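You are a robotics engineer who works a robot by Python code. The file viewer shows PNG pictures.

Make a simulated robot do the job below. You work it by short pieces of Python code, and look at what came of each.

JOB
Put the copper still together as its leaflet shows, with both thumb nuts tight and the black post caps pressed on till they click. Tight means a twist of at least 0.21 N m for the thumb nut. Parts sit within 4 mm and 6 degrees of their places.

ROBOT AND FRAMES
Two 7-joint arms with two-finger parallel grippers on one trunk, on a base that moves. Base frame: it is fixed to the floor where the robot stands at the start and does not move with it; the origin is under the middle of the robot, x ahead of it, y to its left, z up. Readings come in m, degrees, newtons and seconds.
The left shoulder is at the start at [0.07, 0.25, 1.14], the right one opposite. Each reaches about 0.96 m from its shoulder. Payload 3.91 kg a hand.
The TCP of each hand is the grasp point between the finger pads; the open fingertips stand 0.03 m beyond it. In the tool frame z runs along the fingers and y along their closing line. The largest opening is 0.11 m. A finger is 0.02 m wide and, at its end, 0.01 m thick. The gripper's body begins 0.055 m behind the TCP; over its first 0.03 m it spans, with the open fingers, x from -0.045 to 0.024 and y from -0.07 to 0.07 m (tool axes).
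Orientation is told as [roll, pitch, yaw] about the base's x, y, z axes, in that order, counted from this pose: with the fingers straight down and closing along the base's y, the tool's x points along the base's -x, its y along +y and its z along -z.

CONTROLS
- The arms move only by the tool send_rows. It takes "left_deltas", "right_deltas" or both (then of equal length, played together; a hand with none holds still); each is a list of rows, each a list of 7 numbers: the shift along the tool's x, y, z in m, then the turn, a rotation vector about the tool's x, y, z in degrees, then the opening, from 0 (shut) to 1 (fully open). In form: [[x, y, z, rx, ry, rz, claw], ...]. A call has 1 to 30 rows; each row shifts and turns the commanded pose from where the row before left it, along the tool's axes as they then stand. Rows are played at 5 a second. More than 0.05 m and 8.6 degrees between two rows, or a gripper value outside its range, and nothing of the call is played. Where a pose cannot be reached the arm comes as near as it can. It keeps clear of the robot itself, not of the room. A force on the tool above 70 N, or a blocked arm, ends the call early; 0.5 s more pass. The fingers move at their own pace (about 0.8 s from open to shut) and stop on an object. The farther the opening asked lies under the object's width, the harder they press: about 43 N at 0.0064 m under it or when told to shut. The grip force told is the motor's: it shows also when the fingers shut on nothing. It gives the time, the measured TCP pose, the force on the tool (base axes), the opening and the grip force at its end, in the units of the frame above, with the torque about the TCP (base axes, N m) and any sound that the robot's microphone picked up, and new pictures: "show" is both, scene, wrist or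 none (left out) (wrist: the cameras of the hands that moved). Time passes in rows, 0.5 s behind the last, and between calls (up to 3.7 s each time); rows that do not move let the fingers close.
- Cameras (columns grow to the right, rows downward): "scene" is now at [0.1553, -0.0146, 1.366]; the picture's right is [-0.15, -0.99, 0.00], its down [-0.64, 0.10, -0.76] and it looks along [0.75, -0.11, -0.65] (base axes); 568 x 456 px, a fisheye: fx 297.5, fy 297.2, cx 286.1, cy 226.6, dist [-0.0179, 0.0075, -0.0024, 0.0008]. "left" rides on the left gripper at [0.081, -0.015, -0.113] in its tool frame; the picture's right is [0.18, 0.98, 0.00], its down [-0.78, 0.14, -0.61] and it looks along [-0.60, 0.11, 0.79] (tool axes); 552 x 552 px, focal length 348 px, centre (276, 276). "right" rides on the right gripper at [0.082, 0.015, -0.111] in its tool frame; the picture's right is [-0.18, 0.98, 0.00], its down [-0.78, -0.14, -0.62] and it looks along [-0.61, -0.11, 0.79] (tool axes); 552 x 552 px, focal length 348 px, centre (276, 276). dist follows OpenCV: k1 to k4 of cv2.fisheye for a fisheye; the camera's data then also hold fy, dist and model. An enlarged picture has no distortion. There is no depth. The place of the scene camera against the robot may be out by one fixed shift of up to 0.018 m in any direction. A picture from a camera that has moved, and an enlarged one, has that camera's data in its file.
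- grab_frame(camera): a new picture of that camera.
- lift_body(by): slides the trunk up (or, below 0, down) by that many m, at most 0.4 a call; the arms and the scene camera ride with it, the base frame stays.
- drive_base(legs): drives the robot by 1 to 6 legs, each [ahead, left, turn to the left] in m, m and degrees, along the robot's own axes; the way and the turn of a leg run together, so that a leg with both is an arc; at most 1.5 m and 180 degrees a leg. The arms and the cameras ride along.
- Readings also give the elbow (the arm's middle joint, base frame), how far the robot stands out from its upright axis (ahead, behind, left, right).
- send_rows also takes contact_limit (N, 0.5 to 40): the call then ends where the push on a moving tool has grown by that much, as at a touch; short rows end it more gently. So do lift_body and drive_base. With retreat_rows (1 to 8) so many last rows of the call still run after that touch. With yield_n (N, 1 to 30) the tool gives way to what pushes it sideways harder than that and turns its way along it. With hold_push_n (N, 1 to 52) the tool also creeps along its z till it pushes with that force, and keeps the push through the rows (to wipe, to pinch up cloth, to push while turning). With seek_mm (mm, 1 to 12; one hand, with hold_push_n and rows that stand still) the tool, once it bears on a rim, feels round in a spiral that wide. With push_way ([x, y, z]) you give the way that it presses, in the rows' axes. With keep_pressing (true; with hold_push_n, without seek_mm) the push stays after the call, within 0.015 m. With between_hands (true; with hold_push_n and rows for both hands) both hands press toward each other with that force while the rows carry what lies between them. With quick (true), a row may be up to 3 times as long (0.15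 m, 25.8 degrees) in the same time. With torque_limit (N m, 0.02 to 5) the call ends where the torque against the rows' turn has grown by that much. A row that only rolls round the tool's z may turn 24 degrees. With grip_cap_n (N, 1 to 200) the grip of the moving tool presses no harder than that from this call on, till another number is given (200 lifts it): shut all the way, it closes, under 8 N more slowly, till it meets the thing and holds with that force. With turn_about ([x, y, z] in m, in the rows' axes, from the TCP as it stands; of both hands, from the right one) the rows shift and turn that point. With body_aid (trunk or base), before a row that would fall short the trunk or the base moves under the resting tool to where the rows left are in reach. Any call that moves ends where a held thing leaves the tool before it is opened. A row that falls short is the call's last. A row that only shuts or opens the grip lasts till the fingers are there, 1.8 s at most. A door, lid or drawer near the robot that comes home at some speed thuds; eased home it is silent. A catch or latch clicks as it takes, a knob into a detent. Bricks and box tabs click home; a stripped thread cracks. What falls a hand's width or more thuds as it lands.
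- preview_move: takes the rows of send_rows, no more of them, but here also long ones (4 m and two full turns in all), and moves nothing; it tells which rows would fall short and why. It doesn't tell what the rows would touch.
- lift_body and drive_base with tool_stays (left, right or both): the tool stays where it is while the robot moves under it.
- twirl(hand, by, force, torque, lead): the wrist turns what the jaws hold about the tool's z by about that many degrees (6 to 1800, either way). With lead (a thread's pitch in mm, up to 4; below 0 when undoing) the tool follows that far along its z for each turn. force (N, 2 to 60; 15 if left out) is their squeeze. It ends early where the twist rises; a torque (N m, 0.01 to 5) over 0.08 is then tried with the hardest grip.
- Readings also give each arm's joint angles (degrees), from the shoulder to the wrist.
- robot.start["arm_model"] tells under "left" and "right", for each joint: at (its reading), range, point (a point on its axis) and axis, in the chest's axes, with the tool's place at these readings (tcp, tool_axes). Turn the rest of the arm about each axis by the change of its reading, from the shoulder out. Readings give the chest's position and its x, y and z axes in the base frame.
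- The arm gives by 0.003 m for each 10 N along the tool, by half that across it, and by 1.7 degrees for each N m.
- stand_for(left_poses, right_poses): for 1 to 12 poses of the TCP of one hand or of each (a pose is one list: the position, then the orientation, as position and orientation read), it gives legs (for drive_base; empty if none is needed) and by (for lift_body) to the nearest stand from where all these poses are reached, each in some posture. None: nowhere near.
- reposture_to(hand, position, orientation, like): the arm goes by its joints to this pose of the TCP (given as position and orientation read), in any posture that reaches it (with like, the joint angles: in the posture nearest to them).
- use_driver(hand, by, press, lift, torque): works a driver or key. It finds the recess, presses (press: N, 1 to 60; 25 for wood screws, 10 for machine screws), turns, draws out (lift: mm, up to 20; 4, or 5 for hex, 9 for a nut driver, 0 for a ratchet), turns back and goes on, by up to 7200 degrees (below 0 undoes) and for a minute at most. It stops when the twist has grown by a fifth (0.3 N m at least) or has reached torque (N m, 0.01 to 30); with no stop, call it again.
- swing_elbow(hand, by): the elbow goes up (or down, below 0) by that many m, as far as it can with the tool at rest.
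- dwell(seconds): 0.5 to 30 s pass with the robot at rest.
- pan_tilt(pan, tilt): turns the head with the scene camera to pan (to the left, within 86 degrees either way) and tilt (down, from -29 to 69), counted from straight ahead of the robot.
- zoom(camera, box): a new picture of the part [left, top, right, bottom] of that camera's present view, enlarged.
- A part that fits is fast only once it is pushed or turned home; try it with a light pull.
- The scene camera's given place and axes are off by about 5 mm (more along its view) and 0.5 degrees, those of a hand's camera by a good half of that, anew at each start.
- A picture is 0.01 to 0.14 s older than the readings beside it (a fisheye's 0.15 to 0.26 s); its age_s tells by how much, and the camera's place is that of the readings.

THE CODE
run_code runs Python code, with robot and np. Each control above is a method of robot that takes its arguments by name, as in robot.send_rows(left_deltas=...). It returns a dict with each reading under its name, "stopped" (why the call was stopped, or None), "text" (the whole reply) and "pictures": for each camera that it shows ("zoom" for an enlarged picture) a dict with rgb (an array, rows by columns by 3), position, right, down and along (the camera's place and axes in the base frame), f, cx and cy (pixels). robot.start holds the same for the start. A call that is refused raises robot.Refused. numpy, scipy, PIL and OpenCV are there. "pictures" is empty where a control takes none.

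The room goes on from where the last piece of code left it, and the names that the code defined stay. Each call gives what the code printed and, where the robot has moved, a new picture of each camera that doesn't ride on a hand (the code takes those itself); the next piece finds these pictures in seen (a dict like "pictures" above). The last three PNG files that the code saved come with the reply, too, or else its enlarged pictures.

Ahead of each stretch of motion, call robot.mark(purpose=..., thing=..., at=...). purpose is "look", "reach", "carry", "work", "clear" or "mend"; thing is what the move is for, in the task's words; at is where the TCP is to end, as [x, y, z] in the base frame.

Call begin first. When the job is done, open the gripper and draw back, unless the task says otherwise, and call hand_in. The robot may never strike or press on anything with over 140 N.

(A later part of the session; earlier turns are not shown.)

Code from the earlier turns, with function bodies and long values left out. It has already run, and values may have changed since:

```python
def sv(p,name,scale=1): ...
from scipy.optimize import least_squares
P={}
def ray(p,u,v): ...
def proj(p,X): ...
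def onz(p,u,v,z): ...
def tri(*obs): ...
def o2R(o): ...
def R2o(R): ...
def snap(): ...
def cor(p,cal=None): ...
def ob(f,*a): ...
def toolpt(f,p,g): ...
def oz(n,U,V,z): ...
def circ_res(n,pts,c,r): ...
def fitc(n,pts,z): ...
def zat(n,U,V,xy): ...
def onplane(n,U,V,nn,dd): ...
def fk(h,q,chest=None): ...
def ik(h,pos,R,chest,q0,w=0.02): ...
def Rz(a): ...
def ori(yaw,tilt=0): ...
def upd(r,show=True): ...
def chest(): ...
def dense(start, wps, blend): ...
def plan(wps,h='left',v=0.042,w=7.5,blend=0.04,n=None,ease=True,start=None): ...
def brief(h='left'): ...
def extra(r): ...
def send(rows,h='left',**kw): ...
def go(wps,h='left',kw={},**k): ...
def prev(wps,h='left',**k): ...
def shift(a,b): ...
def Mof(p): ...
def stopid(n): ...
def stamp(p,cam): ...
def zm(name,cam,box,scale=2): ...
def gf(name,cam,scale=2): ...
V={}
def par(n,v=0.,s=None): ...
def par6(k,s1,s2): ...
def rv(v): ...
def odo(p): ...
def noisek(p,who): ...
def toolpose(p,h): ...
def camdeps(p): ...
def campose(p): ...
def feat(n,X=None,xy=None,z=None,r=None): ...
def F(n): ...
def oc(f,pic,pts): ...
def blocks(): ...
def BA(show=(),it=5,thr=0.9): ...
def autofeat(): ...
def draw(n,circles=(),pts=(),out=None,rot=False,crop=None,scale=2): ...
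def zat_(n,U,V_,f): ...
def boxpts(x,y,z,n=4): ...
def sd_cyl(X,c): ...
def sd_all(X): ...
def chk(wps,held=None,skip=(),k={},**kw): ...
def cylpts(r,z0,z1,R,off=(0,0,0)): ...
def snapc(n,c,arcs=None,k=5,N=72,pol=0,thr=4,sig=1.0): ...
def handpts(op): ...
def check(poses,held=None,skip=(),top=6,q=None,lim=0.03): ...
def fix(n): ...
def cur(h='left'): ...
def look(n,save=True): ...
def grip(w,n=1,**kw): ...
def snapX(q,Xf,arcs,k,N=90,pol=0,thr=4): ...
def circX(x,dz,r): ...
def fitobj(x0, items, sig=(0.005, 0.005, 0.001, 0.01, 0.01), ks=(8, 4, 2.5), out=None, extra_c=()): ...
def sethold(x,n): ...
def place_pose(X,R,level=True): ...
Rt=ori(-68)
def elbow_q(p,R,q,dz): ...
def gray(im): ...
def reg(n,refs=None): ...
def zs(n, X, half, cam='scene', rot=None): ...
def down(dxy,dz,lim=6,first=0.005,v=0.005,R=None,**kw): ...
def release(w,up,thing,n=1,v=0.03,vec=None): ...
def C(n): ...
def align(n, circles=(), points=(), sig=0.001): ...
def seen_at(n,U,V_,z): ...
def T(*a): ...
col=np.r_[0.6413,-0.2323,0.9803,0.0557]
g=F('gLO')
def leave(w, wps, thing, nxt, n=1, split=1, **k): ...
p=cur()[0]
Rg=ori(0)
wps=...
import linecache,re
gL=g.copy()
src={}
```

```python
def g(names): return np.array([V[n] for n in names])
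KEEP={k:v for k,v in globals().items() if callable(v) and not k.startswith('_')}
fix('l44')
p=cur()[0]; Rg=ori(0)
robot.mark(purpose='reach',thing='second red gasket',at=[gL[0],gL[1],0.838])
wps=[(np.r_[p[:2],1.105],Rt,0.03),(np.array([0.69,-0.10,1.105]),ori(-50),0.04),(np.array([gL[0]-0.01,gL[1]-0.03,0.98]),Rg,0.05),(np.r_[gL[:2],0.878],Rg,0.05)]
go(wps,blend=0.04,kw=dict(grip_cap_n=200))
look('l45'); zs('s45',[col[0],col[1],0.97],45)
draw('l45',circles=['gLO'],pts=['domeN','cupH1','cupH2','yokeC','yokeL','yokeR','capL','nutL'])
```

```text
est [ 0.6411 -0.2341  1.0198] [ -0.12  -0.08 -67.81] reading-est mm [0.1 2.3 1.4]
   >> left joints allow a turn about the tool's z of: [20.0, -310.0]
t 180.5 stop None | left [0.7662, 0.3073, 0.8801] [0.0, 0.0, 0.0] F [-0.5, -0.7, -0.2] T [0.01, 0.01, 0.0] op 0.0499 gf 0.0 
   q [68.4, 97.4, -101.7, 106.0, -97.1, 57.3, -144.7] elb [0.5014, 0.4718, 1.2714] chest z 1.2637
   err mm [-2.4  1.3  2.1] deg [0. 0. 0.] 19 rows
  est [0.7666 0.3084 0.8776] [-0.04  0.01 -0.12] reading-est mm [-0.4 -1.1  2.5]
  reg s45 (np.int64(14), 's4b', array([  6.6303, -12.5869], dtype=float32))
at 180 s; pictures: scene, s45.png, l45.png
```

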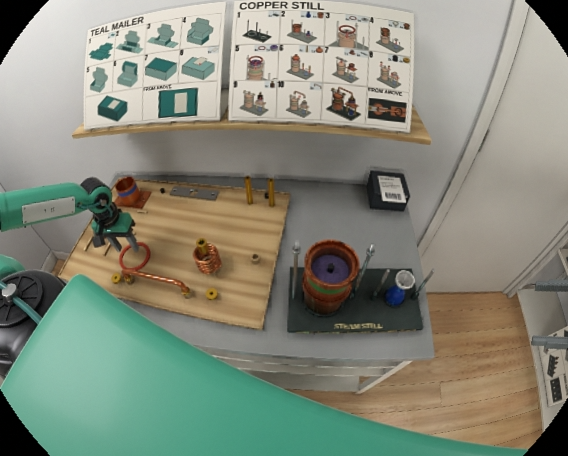

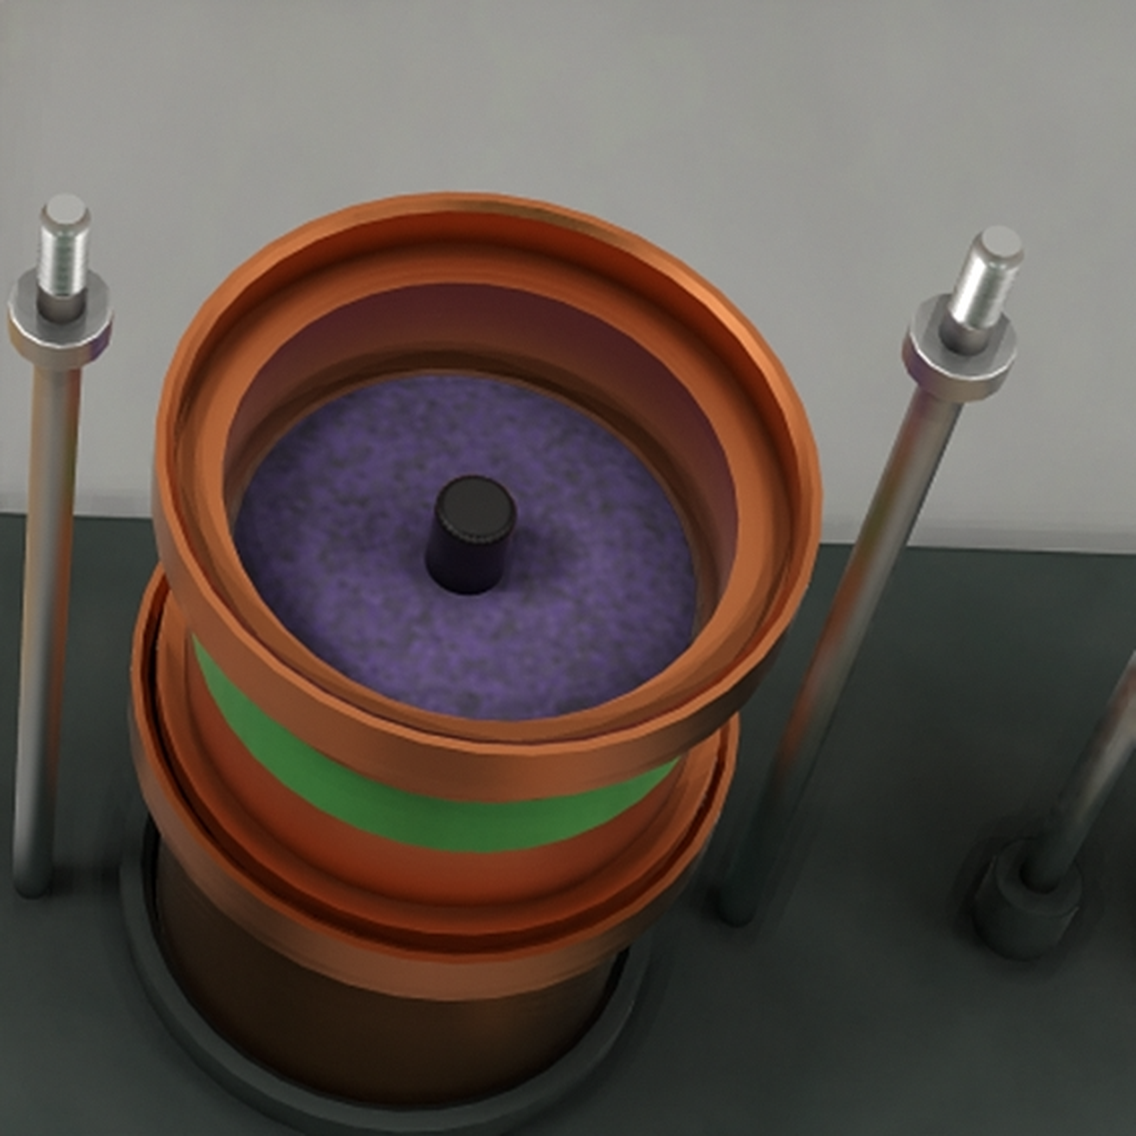

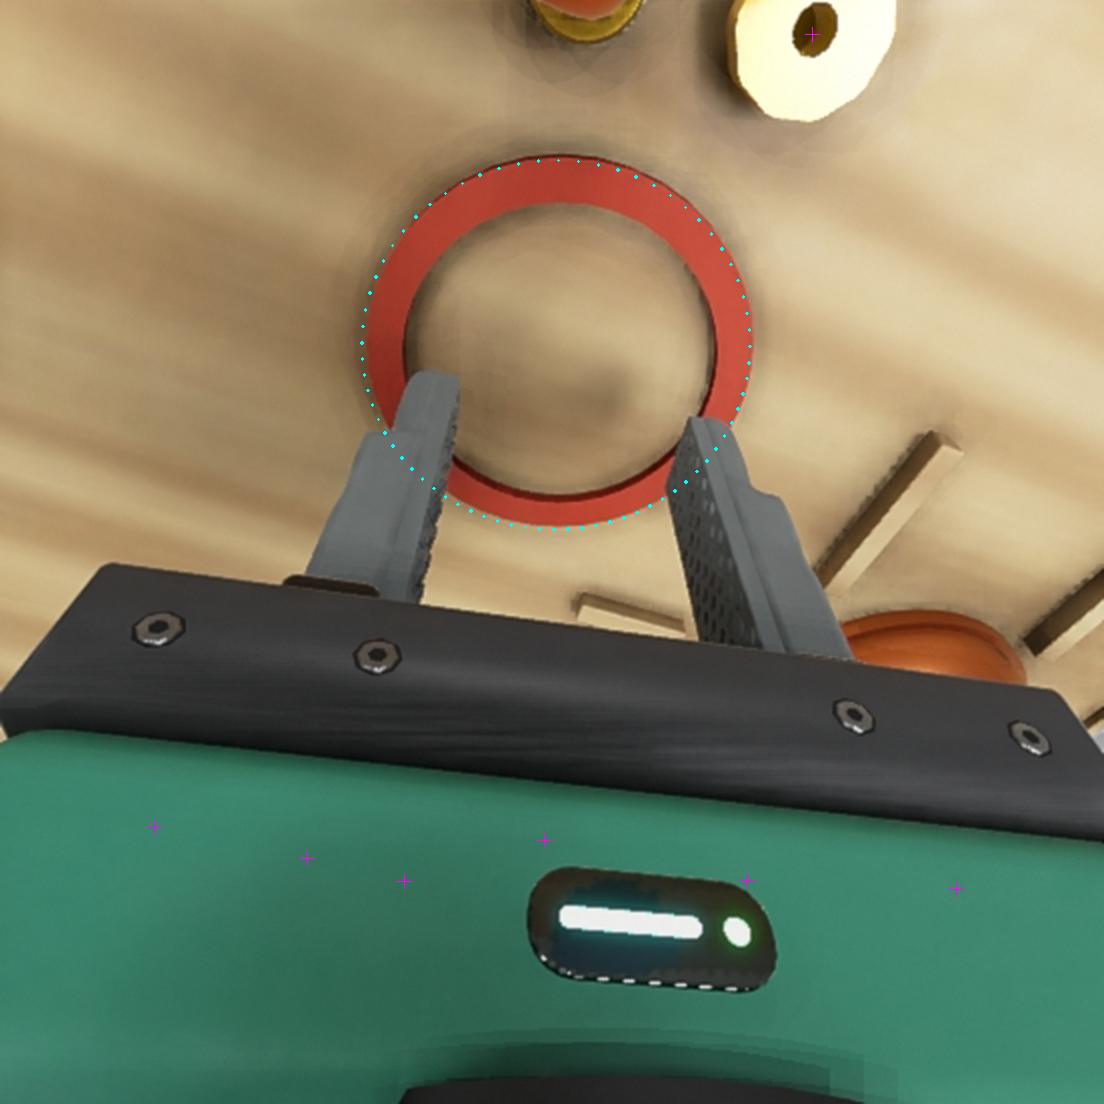

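```python
ks=[i for i,s in src.items() if 'grip(0.072' in s]; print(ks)
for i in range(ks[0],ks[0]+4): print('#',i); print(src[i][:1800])
pts=np.array([oz('l45',u,v,0.813) for u,v in [(365,340),(753,345),(560,157),(560,526),(420,213),(700,218)]])
s_=least_squares(lambda c:np.hypot(pts[:,0]-c[0],pts[:,1]-c[1])-c[2],[0.77,0.3,0.05]); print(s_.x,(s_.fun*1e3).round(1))
```

```text
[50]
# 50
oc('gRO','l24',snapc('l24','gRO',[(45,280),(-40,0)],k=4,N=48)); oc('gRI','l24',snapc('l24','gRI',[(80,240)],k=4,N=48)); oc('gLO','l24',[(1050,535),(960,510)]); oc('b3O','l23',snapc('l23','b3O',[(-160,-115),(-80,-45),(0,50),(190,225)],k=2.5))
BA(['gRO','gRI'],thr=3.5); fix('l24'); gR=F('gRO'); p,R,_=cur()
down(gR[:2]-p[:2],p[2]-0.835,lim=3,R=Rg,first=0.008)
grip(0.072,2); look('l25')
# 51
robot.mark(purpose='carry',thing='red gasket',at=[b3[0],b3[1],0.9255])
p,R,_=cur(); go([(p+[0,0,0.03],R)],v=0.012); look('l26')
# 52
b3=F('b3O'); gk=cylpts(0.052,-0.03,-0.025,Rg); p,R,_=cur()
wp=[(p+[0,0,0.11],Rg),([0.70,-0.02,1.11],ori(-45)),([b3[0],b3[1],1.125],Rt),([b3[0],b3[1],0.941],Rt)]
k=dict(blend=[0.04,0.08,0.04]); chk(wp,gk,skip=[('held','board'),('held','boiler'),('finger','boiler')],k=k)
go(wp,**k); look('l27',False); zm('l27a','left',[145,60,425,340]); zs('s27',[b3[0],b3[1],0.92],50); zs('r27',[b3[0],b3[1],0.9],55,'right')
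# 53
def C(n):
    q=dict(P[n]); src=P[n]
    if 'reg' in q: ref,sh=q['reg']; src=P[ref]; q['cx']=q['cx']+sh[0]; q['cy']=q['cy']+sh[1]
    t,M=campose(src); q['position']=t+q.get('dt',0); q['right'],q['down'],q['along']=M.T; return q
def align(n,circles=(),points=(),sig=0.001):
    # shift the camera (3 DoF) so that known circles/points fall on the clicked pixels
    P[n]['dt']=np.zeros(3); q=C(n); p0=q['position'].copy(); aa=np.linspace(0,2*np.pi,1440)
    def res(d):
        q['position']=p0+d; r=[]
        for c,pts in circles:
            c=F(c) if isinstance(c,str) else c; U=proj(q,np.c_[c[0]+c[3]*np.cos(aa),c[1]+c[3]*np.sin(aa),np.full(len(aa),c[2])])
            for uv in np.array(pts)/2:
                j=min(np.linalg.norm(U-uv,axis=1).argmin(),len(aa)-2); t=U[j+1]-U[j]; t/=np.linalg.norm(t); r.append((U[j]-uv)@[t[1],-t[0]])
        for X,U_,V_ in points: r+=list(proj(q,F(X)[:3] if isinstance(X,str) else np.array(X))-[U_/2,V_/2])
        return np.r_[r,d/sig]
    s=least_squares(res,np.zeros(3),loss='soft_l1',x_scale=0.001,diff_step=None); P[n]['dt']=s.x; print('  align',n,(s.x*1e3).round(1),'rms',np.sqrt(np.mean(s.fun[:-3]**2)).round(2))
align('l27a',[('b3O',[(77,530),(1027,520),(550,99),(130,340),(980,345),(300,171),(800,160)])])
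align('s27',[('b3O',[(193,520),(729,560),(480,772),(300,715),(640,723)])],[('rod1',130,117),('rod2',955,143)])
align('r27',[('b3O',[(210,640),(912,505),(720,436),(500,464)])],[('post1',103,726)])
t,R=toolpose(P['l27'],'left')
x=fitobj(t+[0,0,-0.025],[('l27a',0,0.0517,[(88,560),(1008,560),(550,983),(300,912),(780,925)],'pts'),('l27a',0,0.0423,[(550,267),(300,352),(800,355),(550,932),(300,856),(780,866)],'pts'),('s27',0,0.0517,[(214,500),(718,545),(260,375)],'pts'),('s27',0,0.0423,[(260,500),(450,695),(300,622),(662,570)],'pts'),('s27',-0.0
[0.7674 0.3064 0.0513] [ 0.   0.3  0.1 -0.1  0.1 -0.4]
at 180 s; pictures: none, as the robot has not moved
```

```python
p,R,_=cur()
down(np.array([0.7676,0.3062])-p[:2],p[2]-0.835,lim=3,R=Rg,first=0.008)
grip(0.072,2); look('l46')
```

```text
>> left joints allow a turn about the tool's z of: [30.0, -310.0]
   >> stopped in row 9 (left hand): the force on the tool changed by as much as was asked; the commanded pose now lies on the row's line, as far along as the tool got
t 183.1 stop stopped in row 9 (left hand): the force on the tool changed by as much as was asked; the commanded pose now lies on the row's line, as far along as the tool got | left [0.7677, 0.3057, 0.8384] [0.0, 0.0, 0.0] F [1.1, -0.2, -0.2] T [0.04, -0.03, 0.02] op 0.0499 gf 0.0 
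   q [65.0, 93.5, -104.0, 102.6, -98.2, 51.5, -143.4] elb [0.5209, 0.4623, 1.2635] chest z 1.2637
   err mm [ 0.1 -0.5  3.4] deg [0. 0. 0.] 9 rows
   >> left joints allow a turn about the tool's z of: [30.0, -310.0]
t 188.4 stop None | left [0.7676, 0.3056, 0.8386] [0.0, 0.0, 0.0] F [0.1, 0.3, 0.5] T [0.01, -0.01, -0.04] op 0.0659 gf 0.0 
   q [65.0, 93.5, -104.0, 102.6, -98.1, 51.6, -143.4] elb [0.5209, 0.4623, 1.2635] chest z 1.2637
  est [0.7675 0.3042 0.8379] [-0.16  0.03 -0.05] reading-est mm [0.1 1.4 0.7]
at 189 s; pictures: scene, l46.png
```

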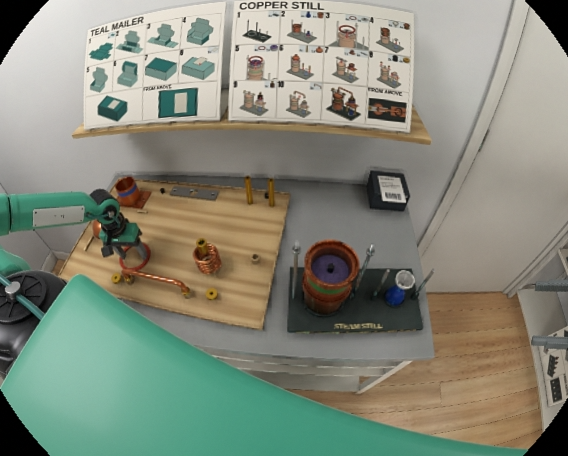

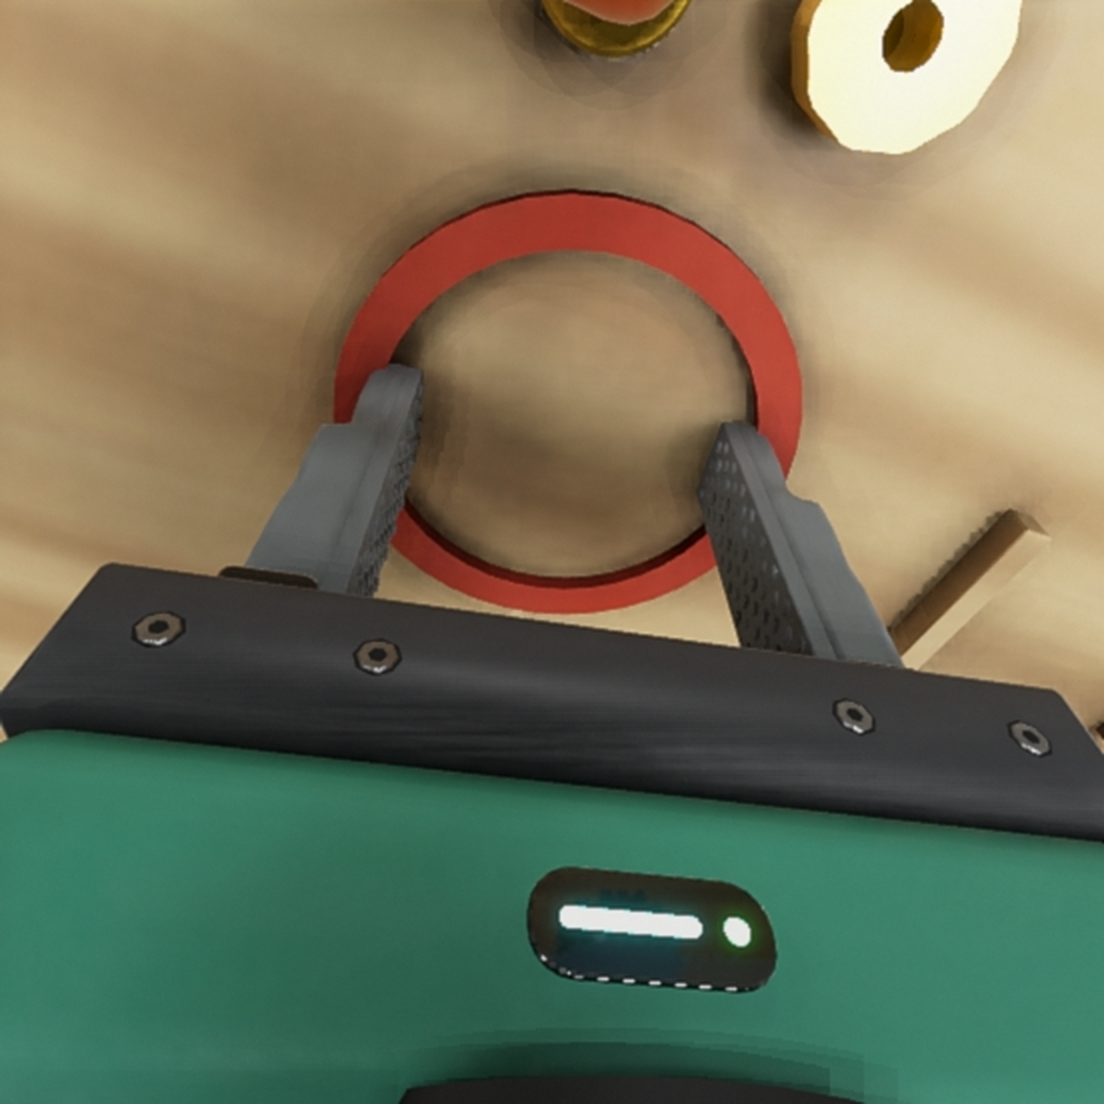

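```python
robot.mark(purpose='carry',thing='second red gasket',at=[col[0],col[1],0.9995])
gk=cylpts(0.052,-0.03,-0.025,Rg); p,R,_=cur()
wp=[(p+[0,0,0.13],Rg),(np.array([0.70,-0.02,1.11]),ori(-45)),(np.r_[col[:2],1.125],Rt),(np.r_[col[:2],1.015],Rt)]
k=dict(blend=[0.04,0.08,0.04]); chk(wp,gk,skip=[('held','board'),('held','boiler'),('finger','boiler')],k=k)
go(wp,**k); look('l47',False); zm('l47a','left',[145,60,425,340]); zs('s47',[col[0],col[1],0.99],48); zs('r47',[col[0],col[1],0.99],70,'right')
```

```text
clear: [(('held', 'rod2c'), 10, 18), (('held', 'rod1c'), 14, 18), (('held', 'rod2'), 15, 18), (('finger', 'board'), 18, 0), (('held', 'rod1'), 19, 18), (('held', 'pipe0'), 22, 0)] ik err 0.0 q [  80.   31.  -89.  117.  -99.   90. -137.] elb [0.75 0.12 1.21]
   21 rows: every row is in reach
   >> left joints allow a turn about the tool's z of: [30.0, -310.0]
t 195.2 stop None | left [0.6424, -0.2315, 1.0121] [0.4, 0.1, -67.8] F [0.4, 0.0, -0.3] T [-0.01, 0.0, -0.01] op 0.0659 gf 0.1 
   q [79.8, 31.2, -88.4, 117.7, -99.7, 91.2, -136.5] elb [0.7548, 0.1204, 1.2001] chest z 1.2647
   err mm [ 1.1  0.8 -2.9] deg [ 0.24 -0.33  0.2 ] 21 rows
  est [ 0.6428 -0.2308  1.0111] [  0.32   0.26 -67.97] reading-est mm [-0.4 -0.7  1. ]
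  reg s47 (np.int64(9), 's9', array([  4.892 , -12.9403], dtype=float32))
  reg r47 (np.int64(25), 'r9', array([-0.0226, -0.1691], dtype=float32))
at 197 s; pictures: scene, l47a.png, s47.png, r47.png
```

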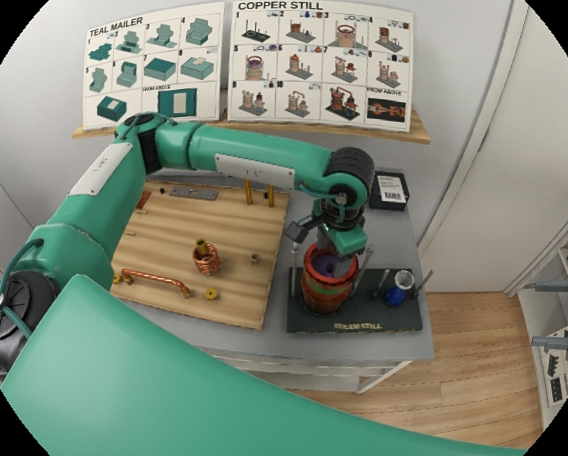

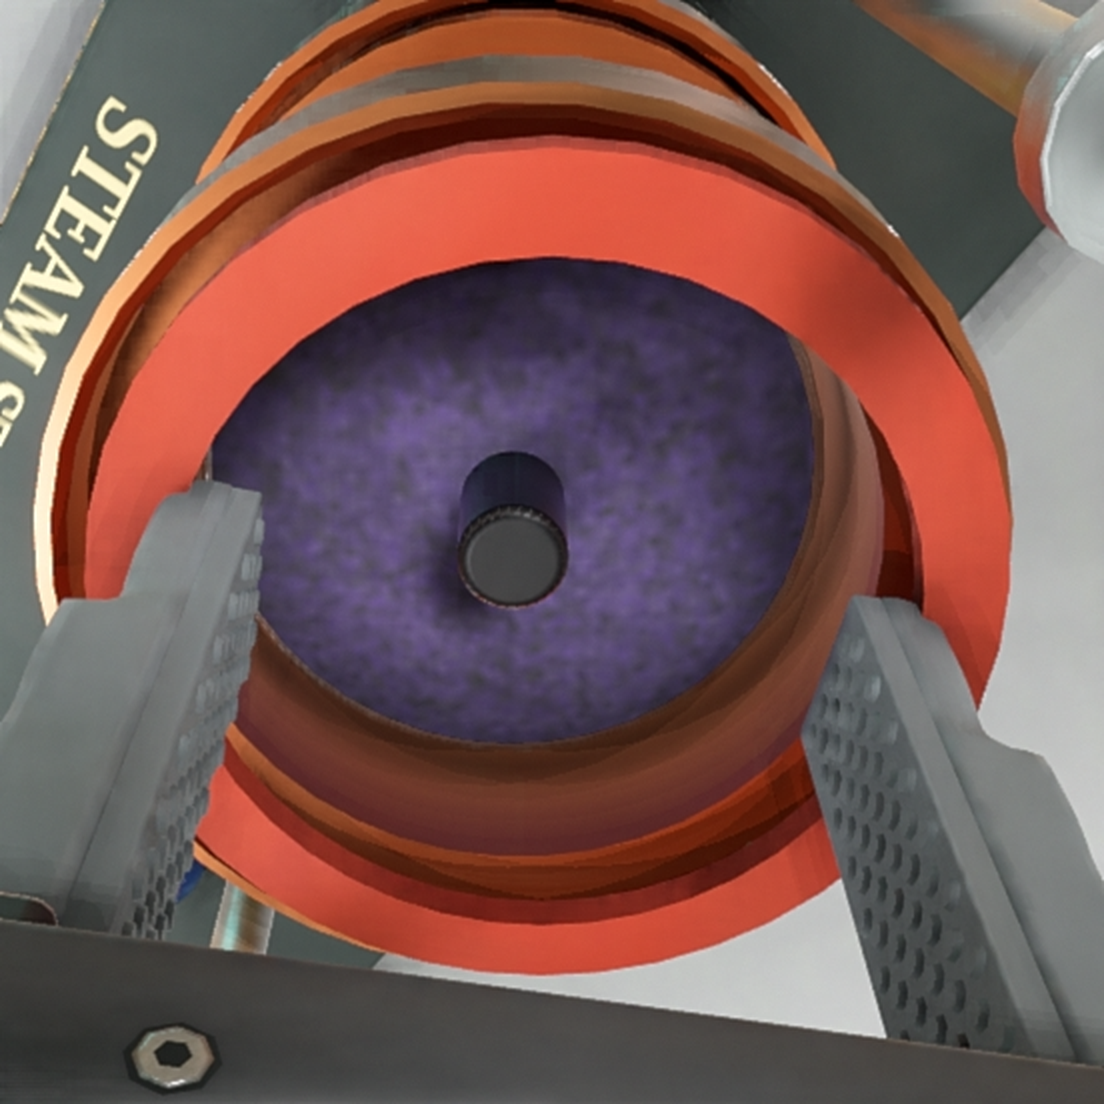

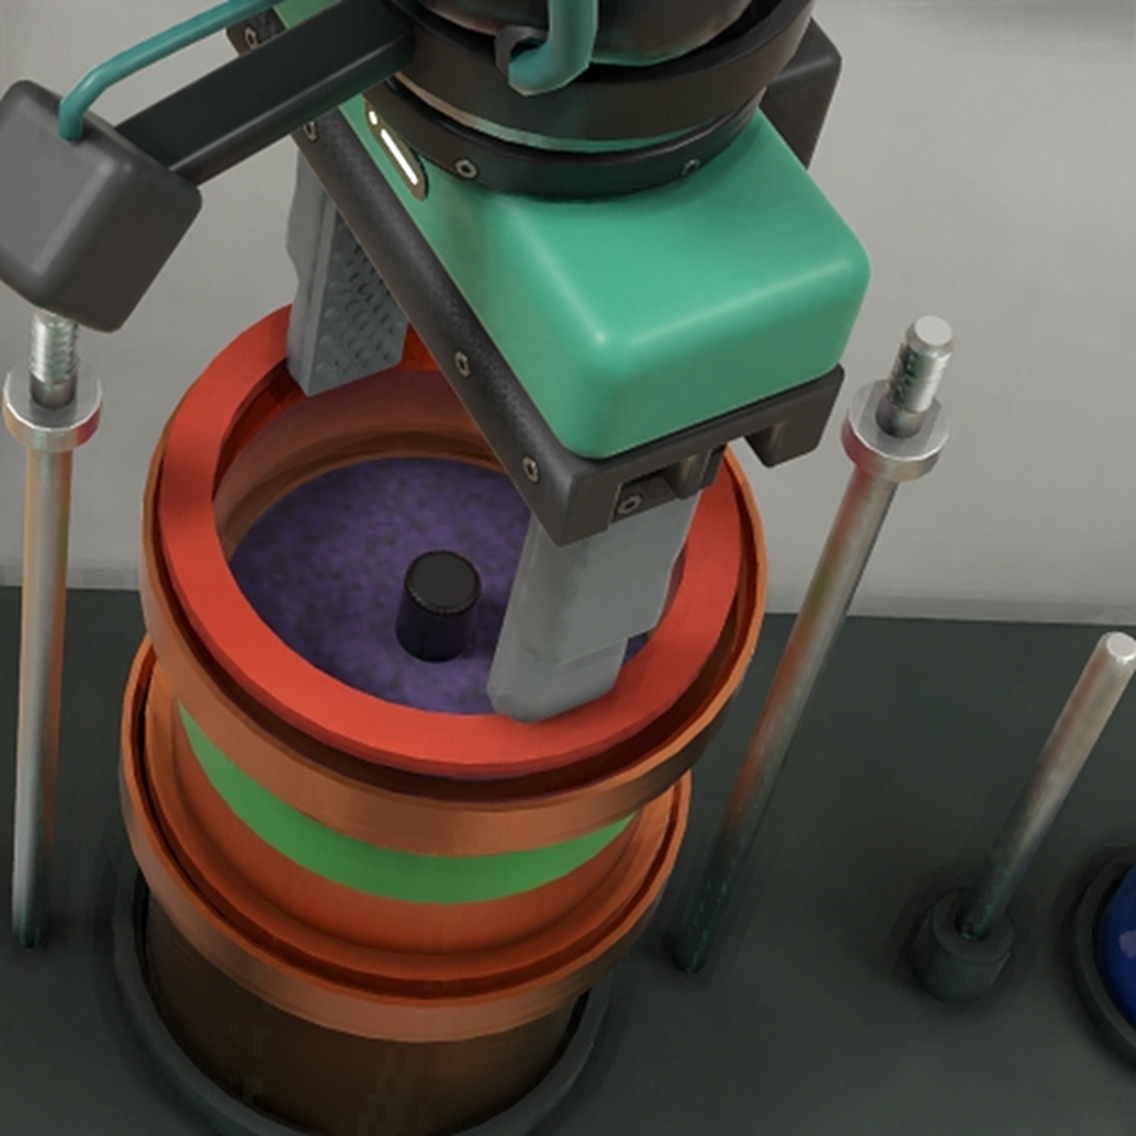

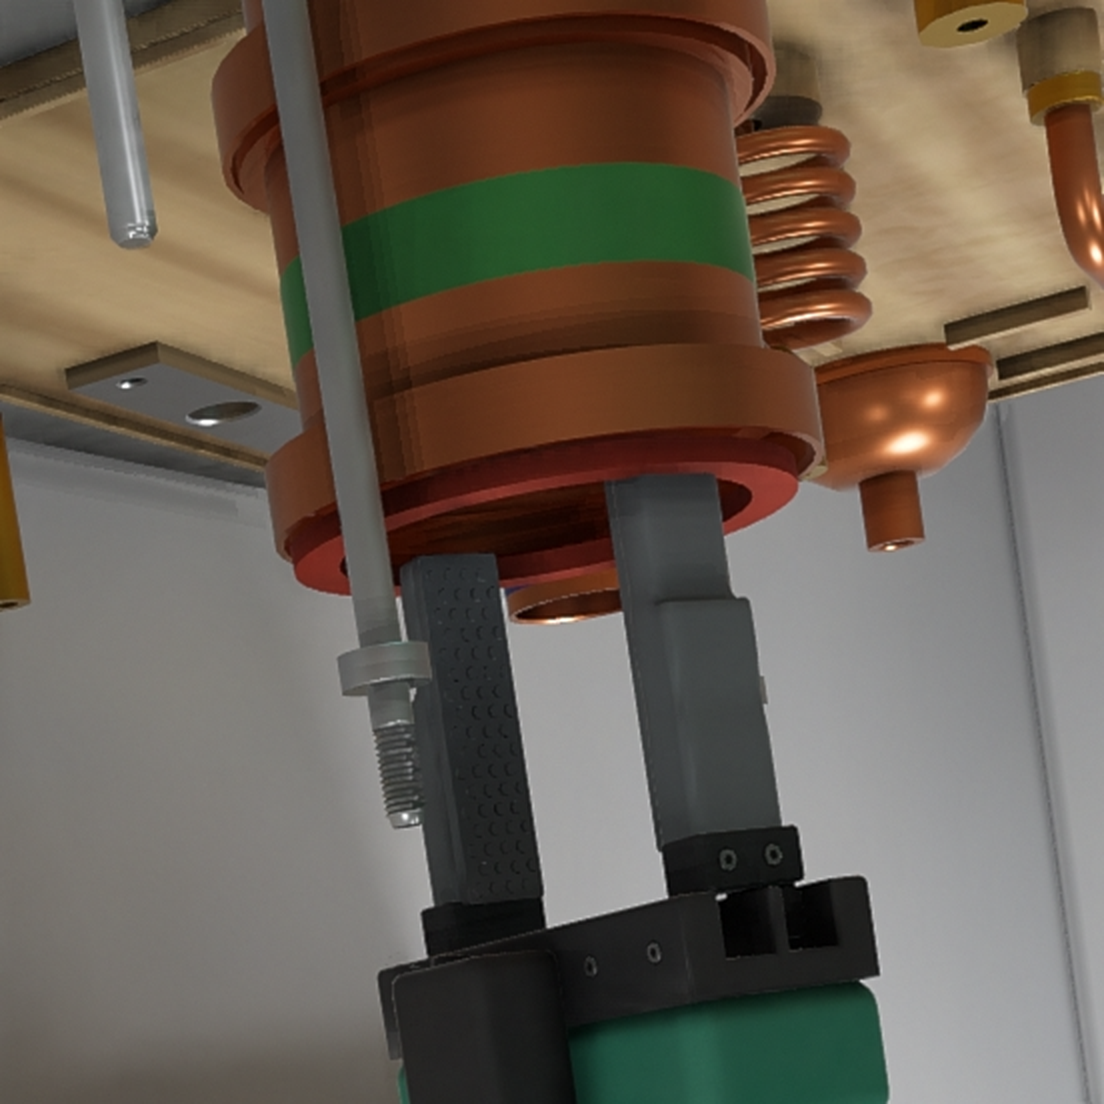

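```python
align('l47a',[(col,[(33,530),(1013,520),(530,82),(90,320),(960,320),(280,148),(790,152)])])
align('s47',[(col,[(140,550),(768,580),(470,803),(260,738),(640,765)])],[('rod2',932,331),('post1',1121,646)])
align('r47',[(col,[(277,540),(822,443),(700,420),(500,444)])],[('post1',135,237),('rod2',404,821)])
t,R=toolpose(P['l47'],'left')
xg=fitobj(t+[0,0,-0.025],[('l47a',0,0.0517,[(86,560),(1009,560),(550,974),(300,912),(780,916),(550,148)],'pts'),('l47a',0,0.0423,[(550,257),(300,345),(800,343),(550,922),(300,853),(780,860)],'pts'),('s47',0,0.0517,[(161,500),(742,550),(230,345),(470,763)],'pts'),('s47',0,0.0423,[(214,500),(450,714),(280,640)],'pts'),('r47',0,0.0517,[(294,570),(799,483)],'pts'),('r47',0,0.0423,[(752,495)],'pts')],extra_c=[col])
print((xg[:3]-col[:3])*1e3)
```

```text
align l47a [ 0.7 -0.2 -1.1] rms 1.03
  align s47 [ 0.7 -0.5 -1. ] rms 2.5
  align r47 [ 0.3 -0.   0.4] rms 0.98
  fit [ 0.6435 -0.2314  0.9851] tilt [ 0.53 -0.3 ] sd [0.3 0.2 0.5] [0.5 0.5] n [6, 6, 4, 3, 2, 1] rms 1.77
[2.154  0.9407 4.7689]
at 197 s; pictures: l47a.png, s47.png, r47.png
```

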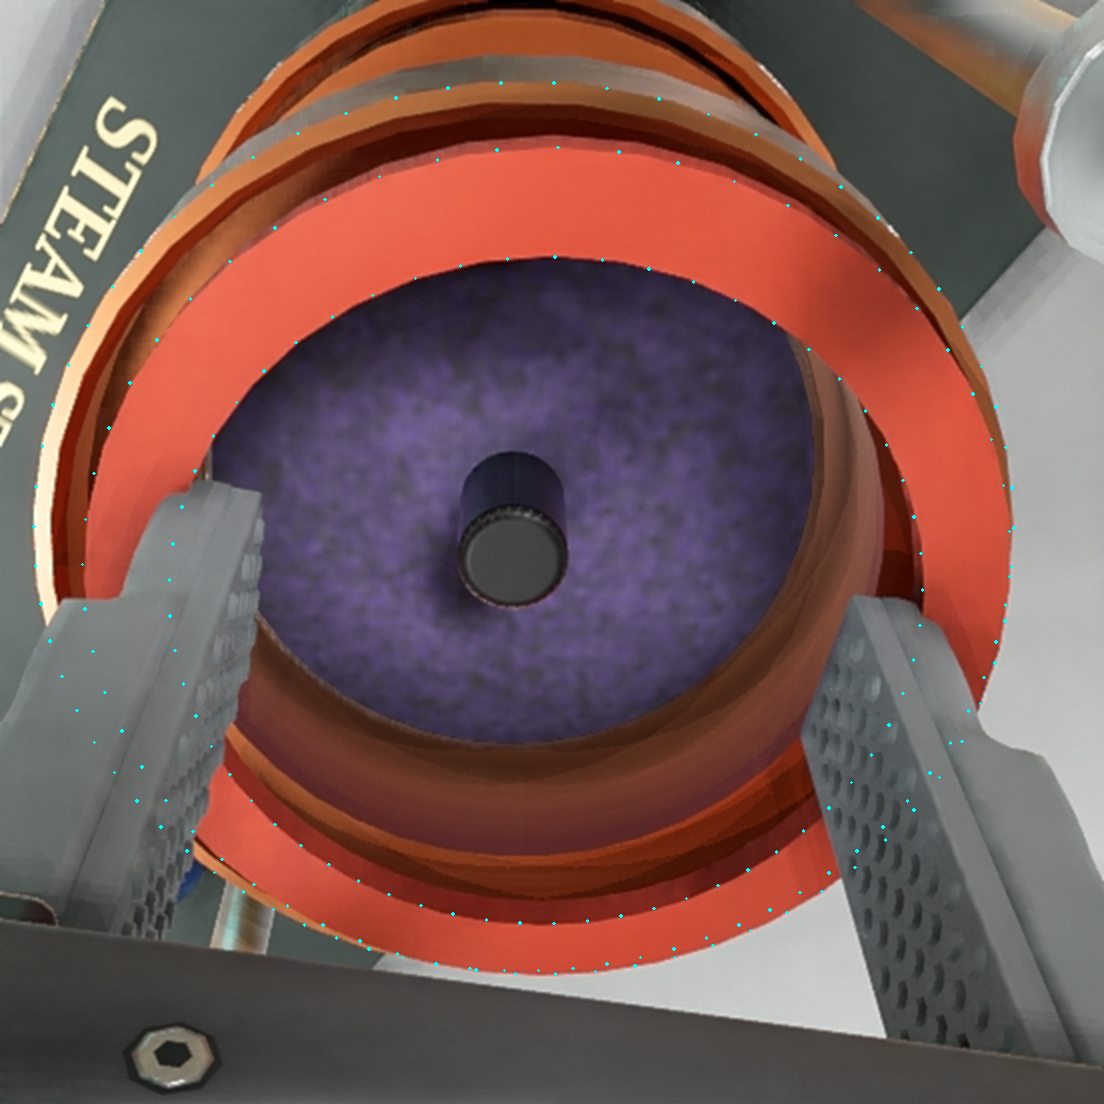

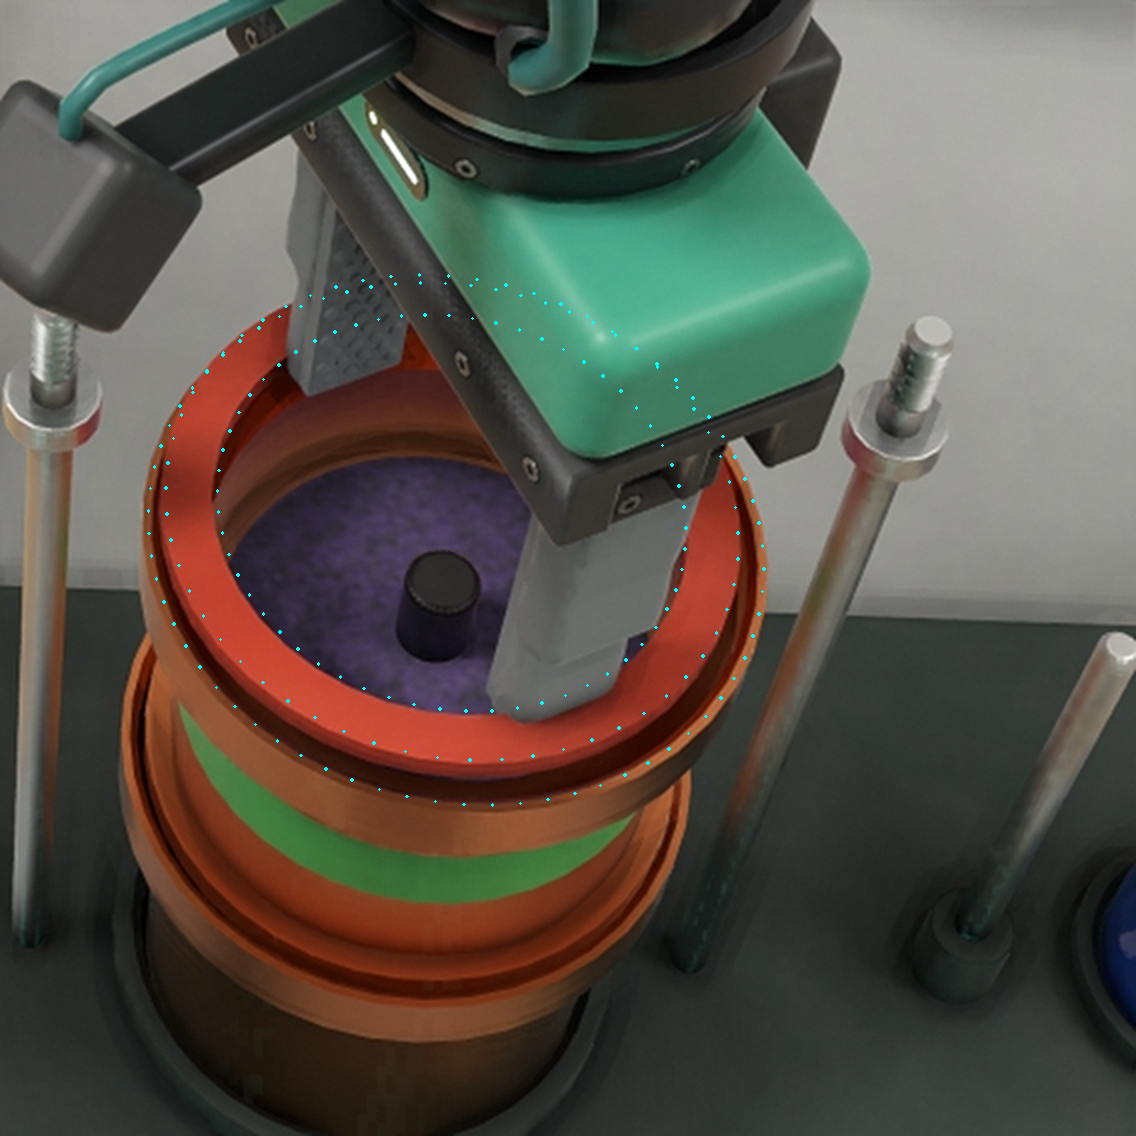

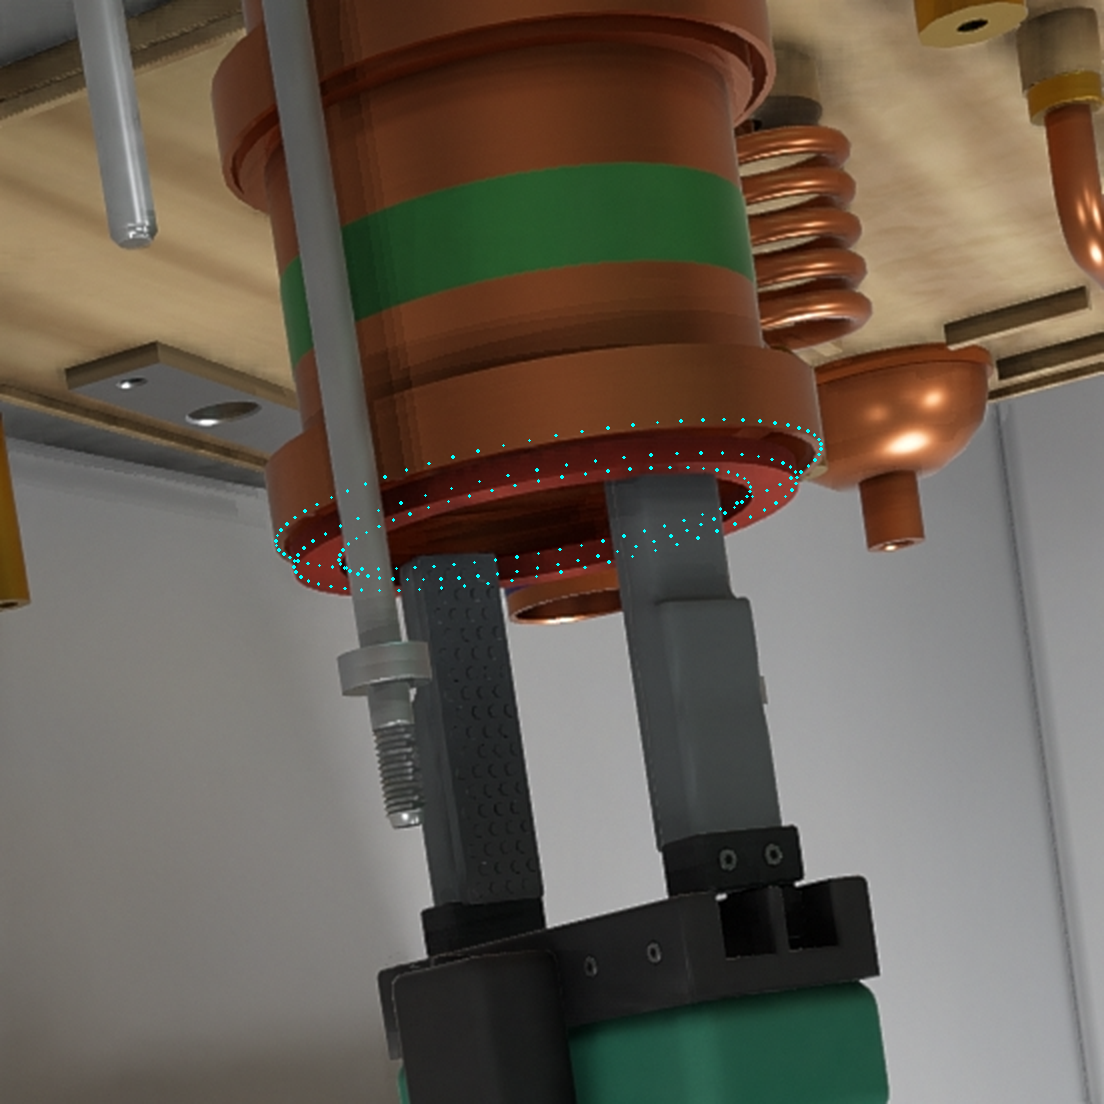

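```python
down((-0.0022,-0.0012),0.016,lim=5,first=0.0,v=0.004)
look('l48',False); zm('l48a','left',[145,60,425,340]); zs('s48',[col[0],col[1],0.99],48)
```

```text
>> left joints allow a turn about the tool's z of: [30.0, -310.0]
   >> stopped in row 5 (left hand): the force on the tool changed by as much as was asked; the commanded pose now lies on the row's line, as far along as the tool got
t 201.0 stop stopped in row 5 (left hand): the force on the tool changed by as much as was asked; the commanded pose now lies on the row's line, as far along as the tool got | left [0.641, -0.231, 1.0012] [0.4, 0.3, -67.8] F [0.7, 0.3, -0.5] T [0.03, -0.04, -0.01] op 0.0659 gf 0.1 
   q [78.9, 30.9, -89.1, 117.3, -100.9, 90.4, -136.5] elb [0.7548, 0.1189, 1.1953] chest z 1.2647
   err mm [0.4 1.  6.1] deg [ 0.07 -0.06  0.17] 5 rows
  est [ 0.641  -0.2323  1.0001] [  0.29   0.25 -67.94] reading-est mm [0.  1.3 1.1]
  reg s48 (np.int64(8), 's4b', array([  3.7654, -10.0132], dtype=float32))
at 202 s; pictures: scene, l48a.png, s48.png
```

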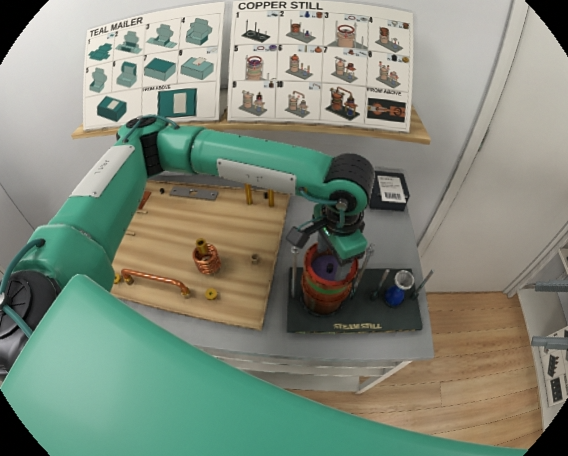

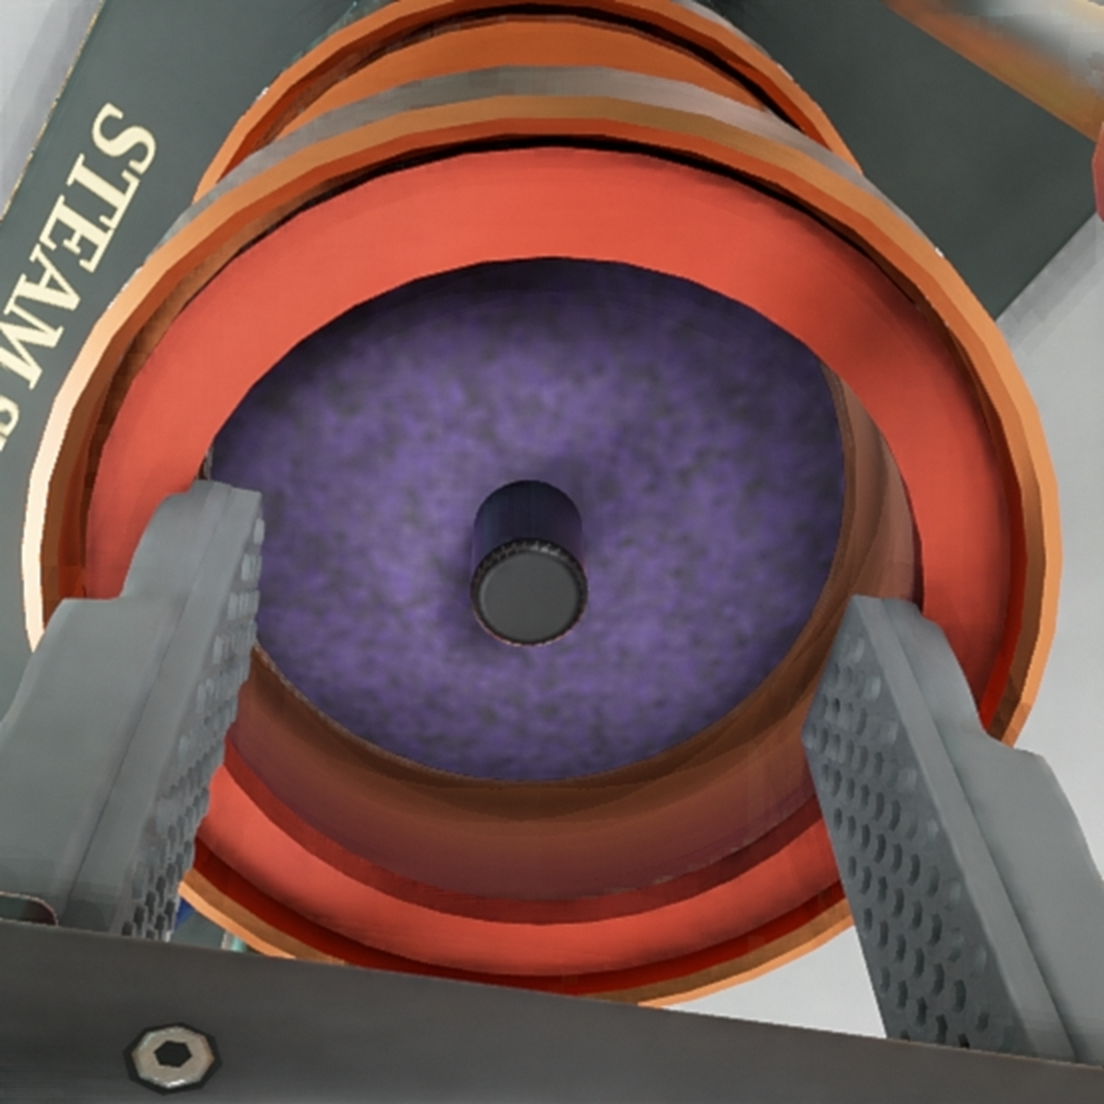

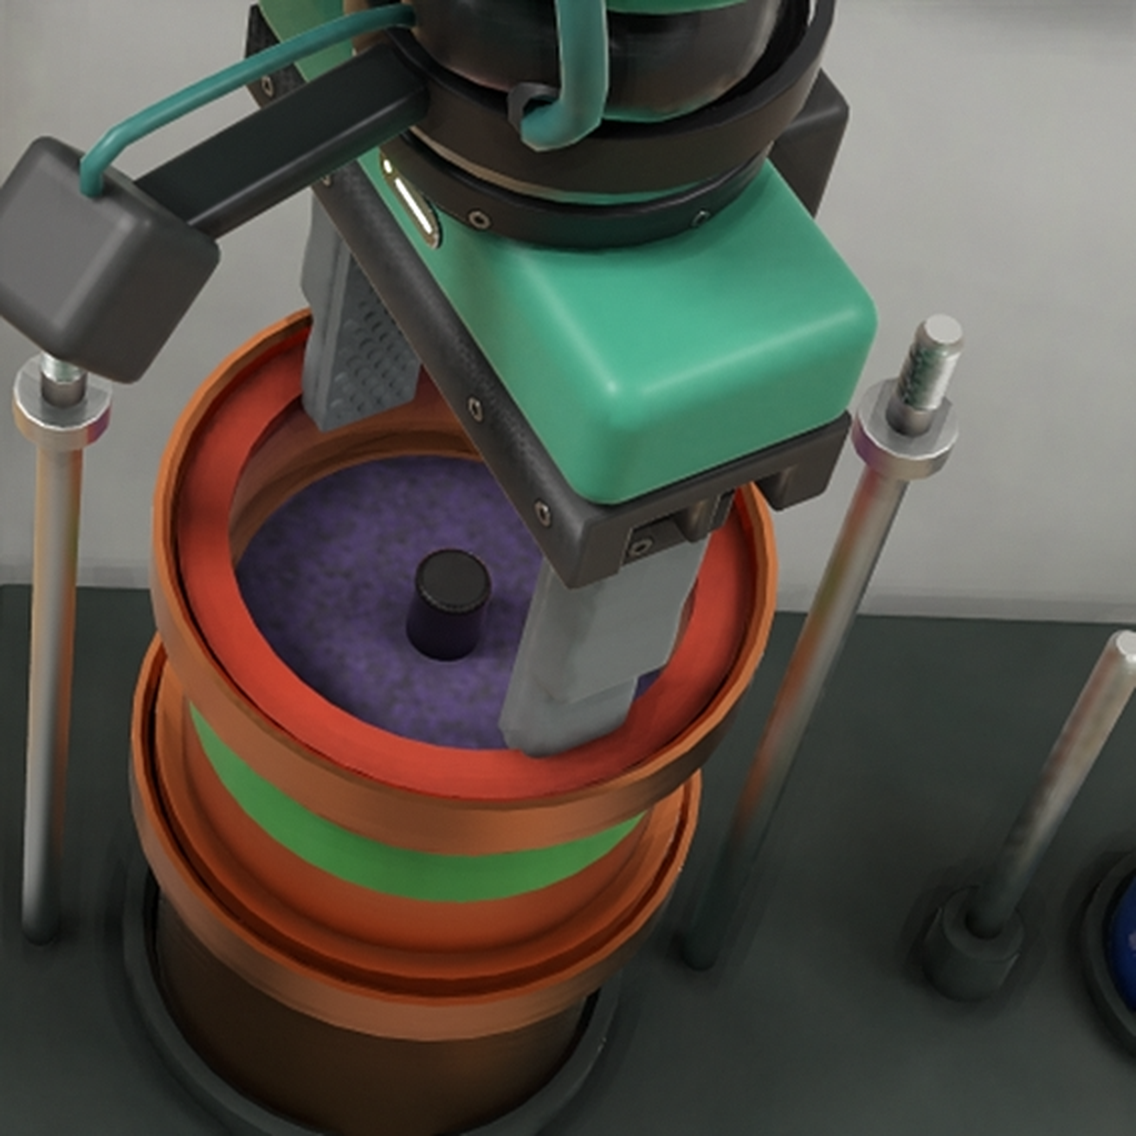

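```python
print(F('sp1'),F('sp2'),F('post1'),F('post2'),F('capR'))
zs('s49',[0.97,-0.07,0.85],30); zs('r49',[0.97,-0.07,0.85],40,'right')
```

```text
[ 0.9774 -0.0336  0.913 ] [ 0.9652 -0.1026  0.9133] [ 0.6335 -0.3606  0.9492] [ 0.6266 -0.4727  0.9491] [ 1.0007 -0.086   0.8247]
  reg s49 (np.int64(15), 's4c', array([  0.852 , -10.4254], dtype=float32))
  reg r49 (np.int64(31), 'r5a', array([ 0.4524, -0.5866], dtype=float32))
at 205 s; pictures: s49.png, r49.png
```

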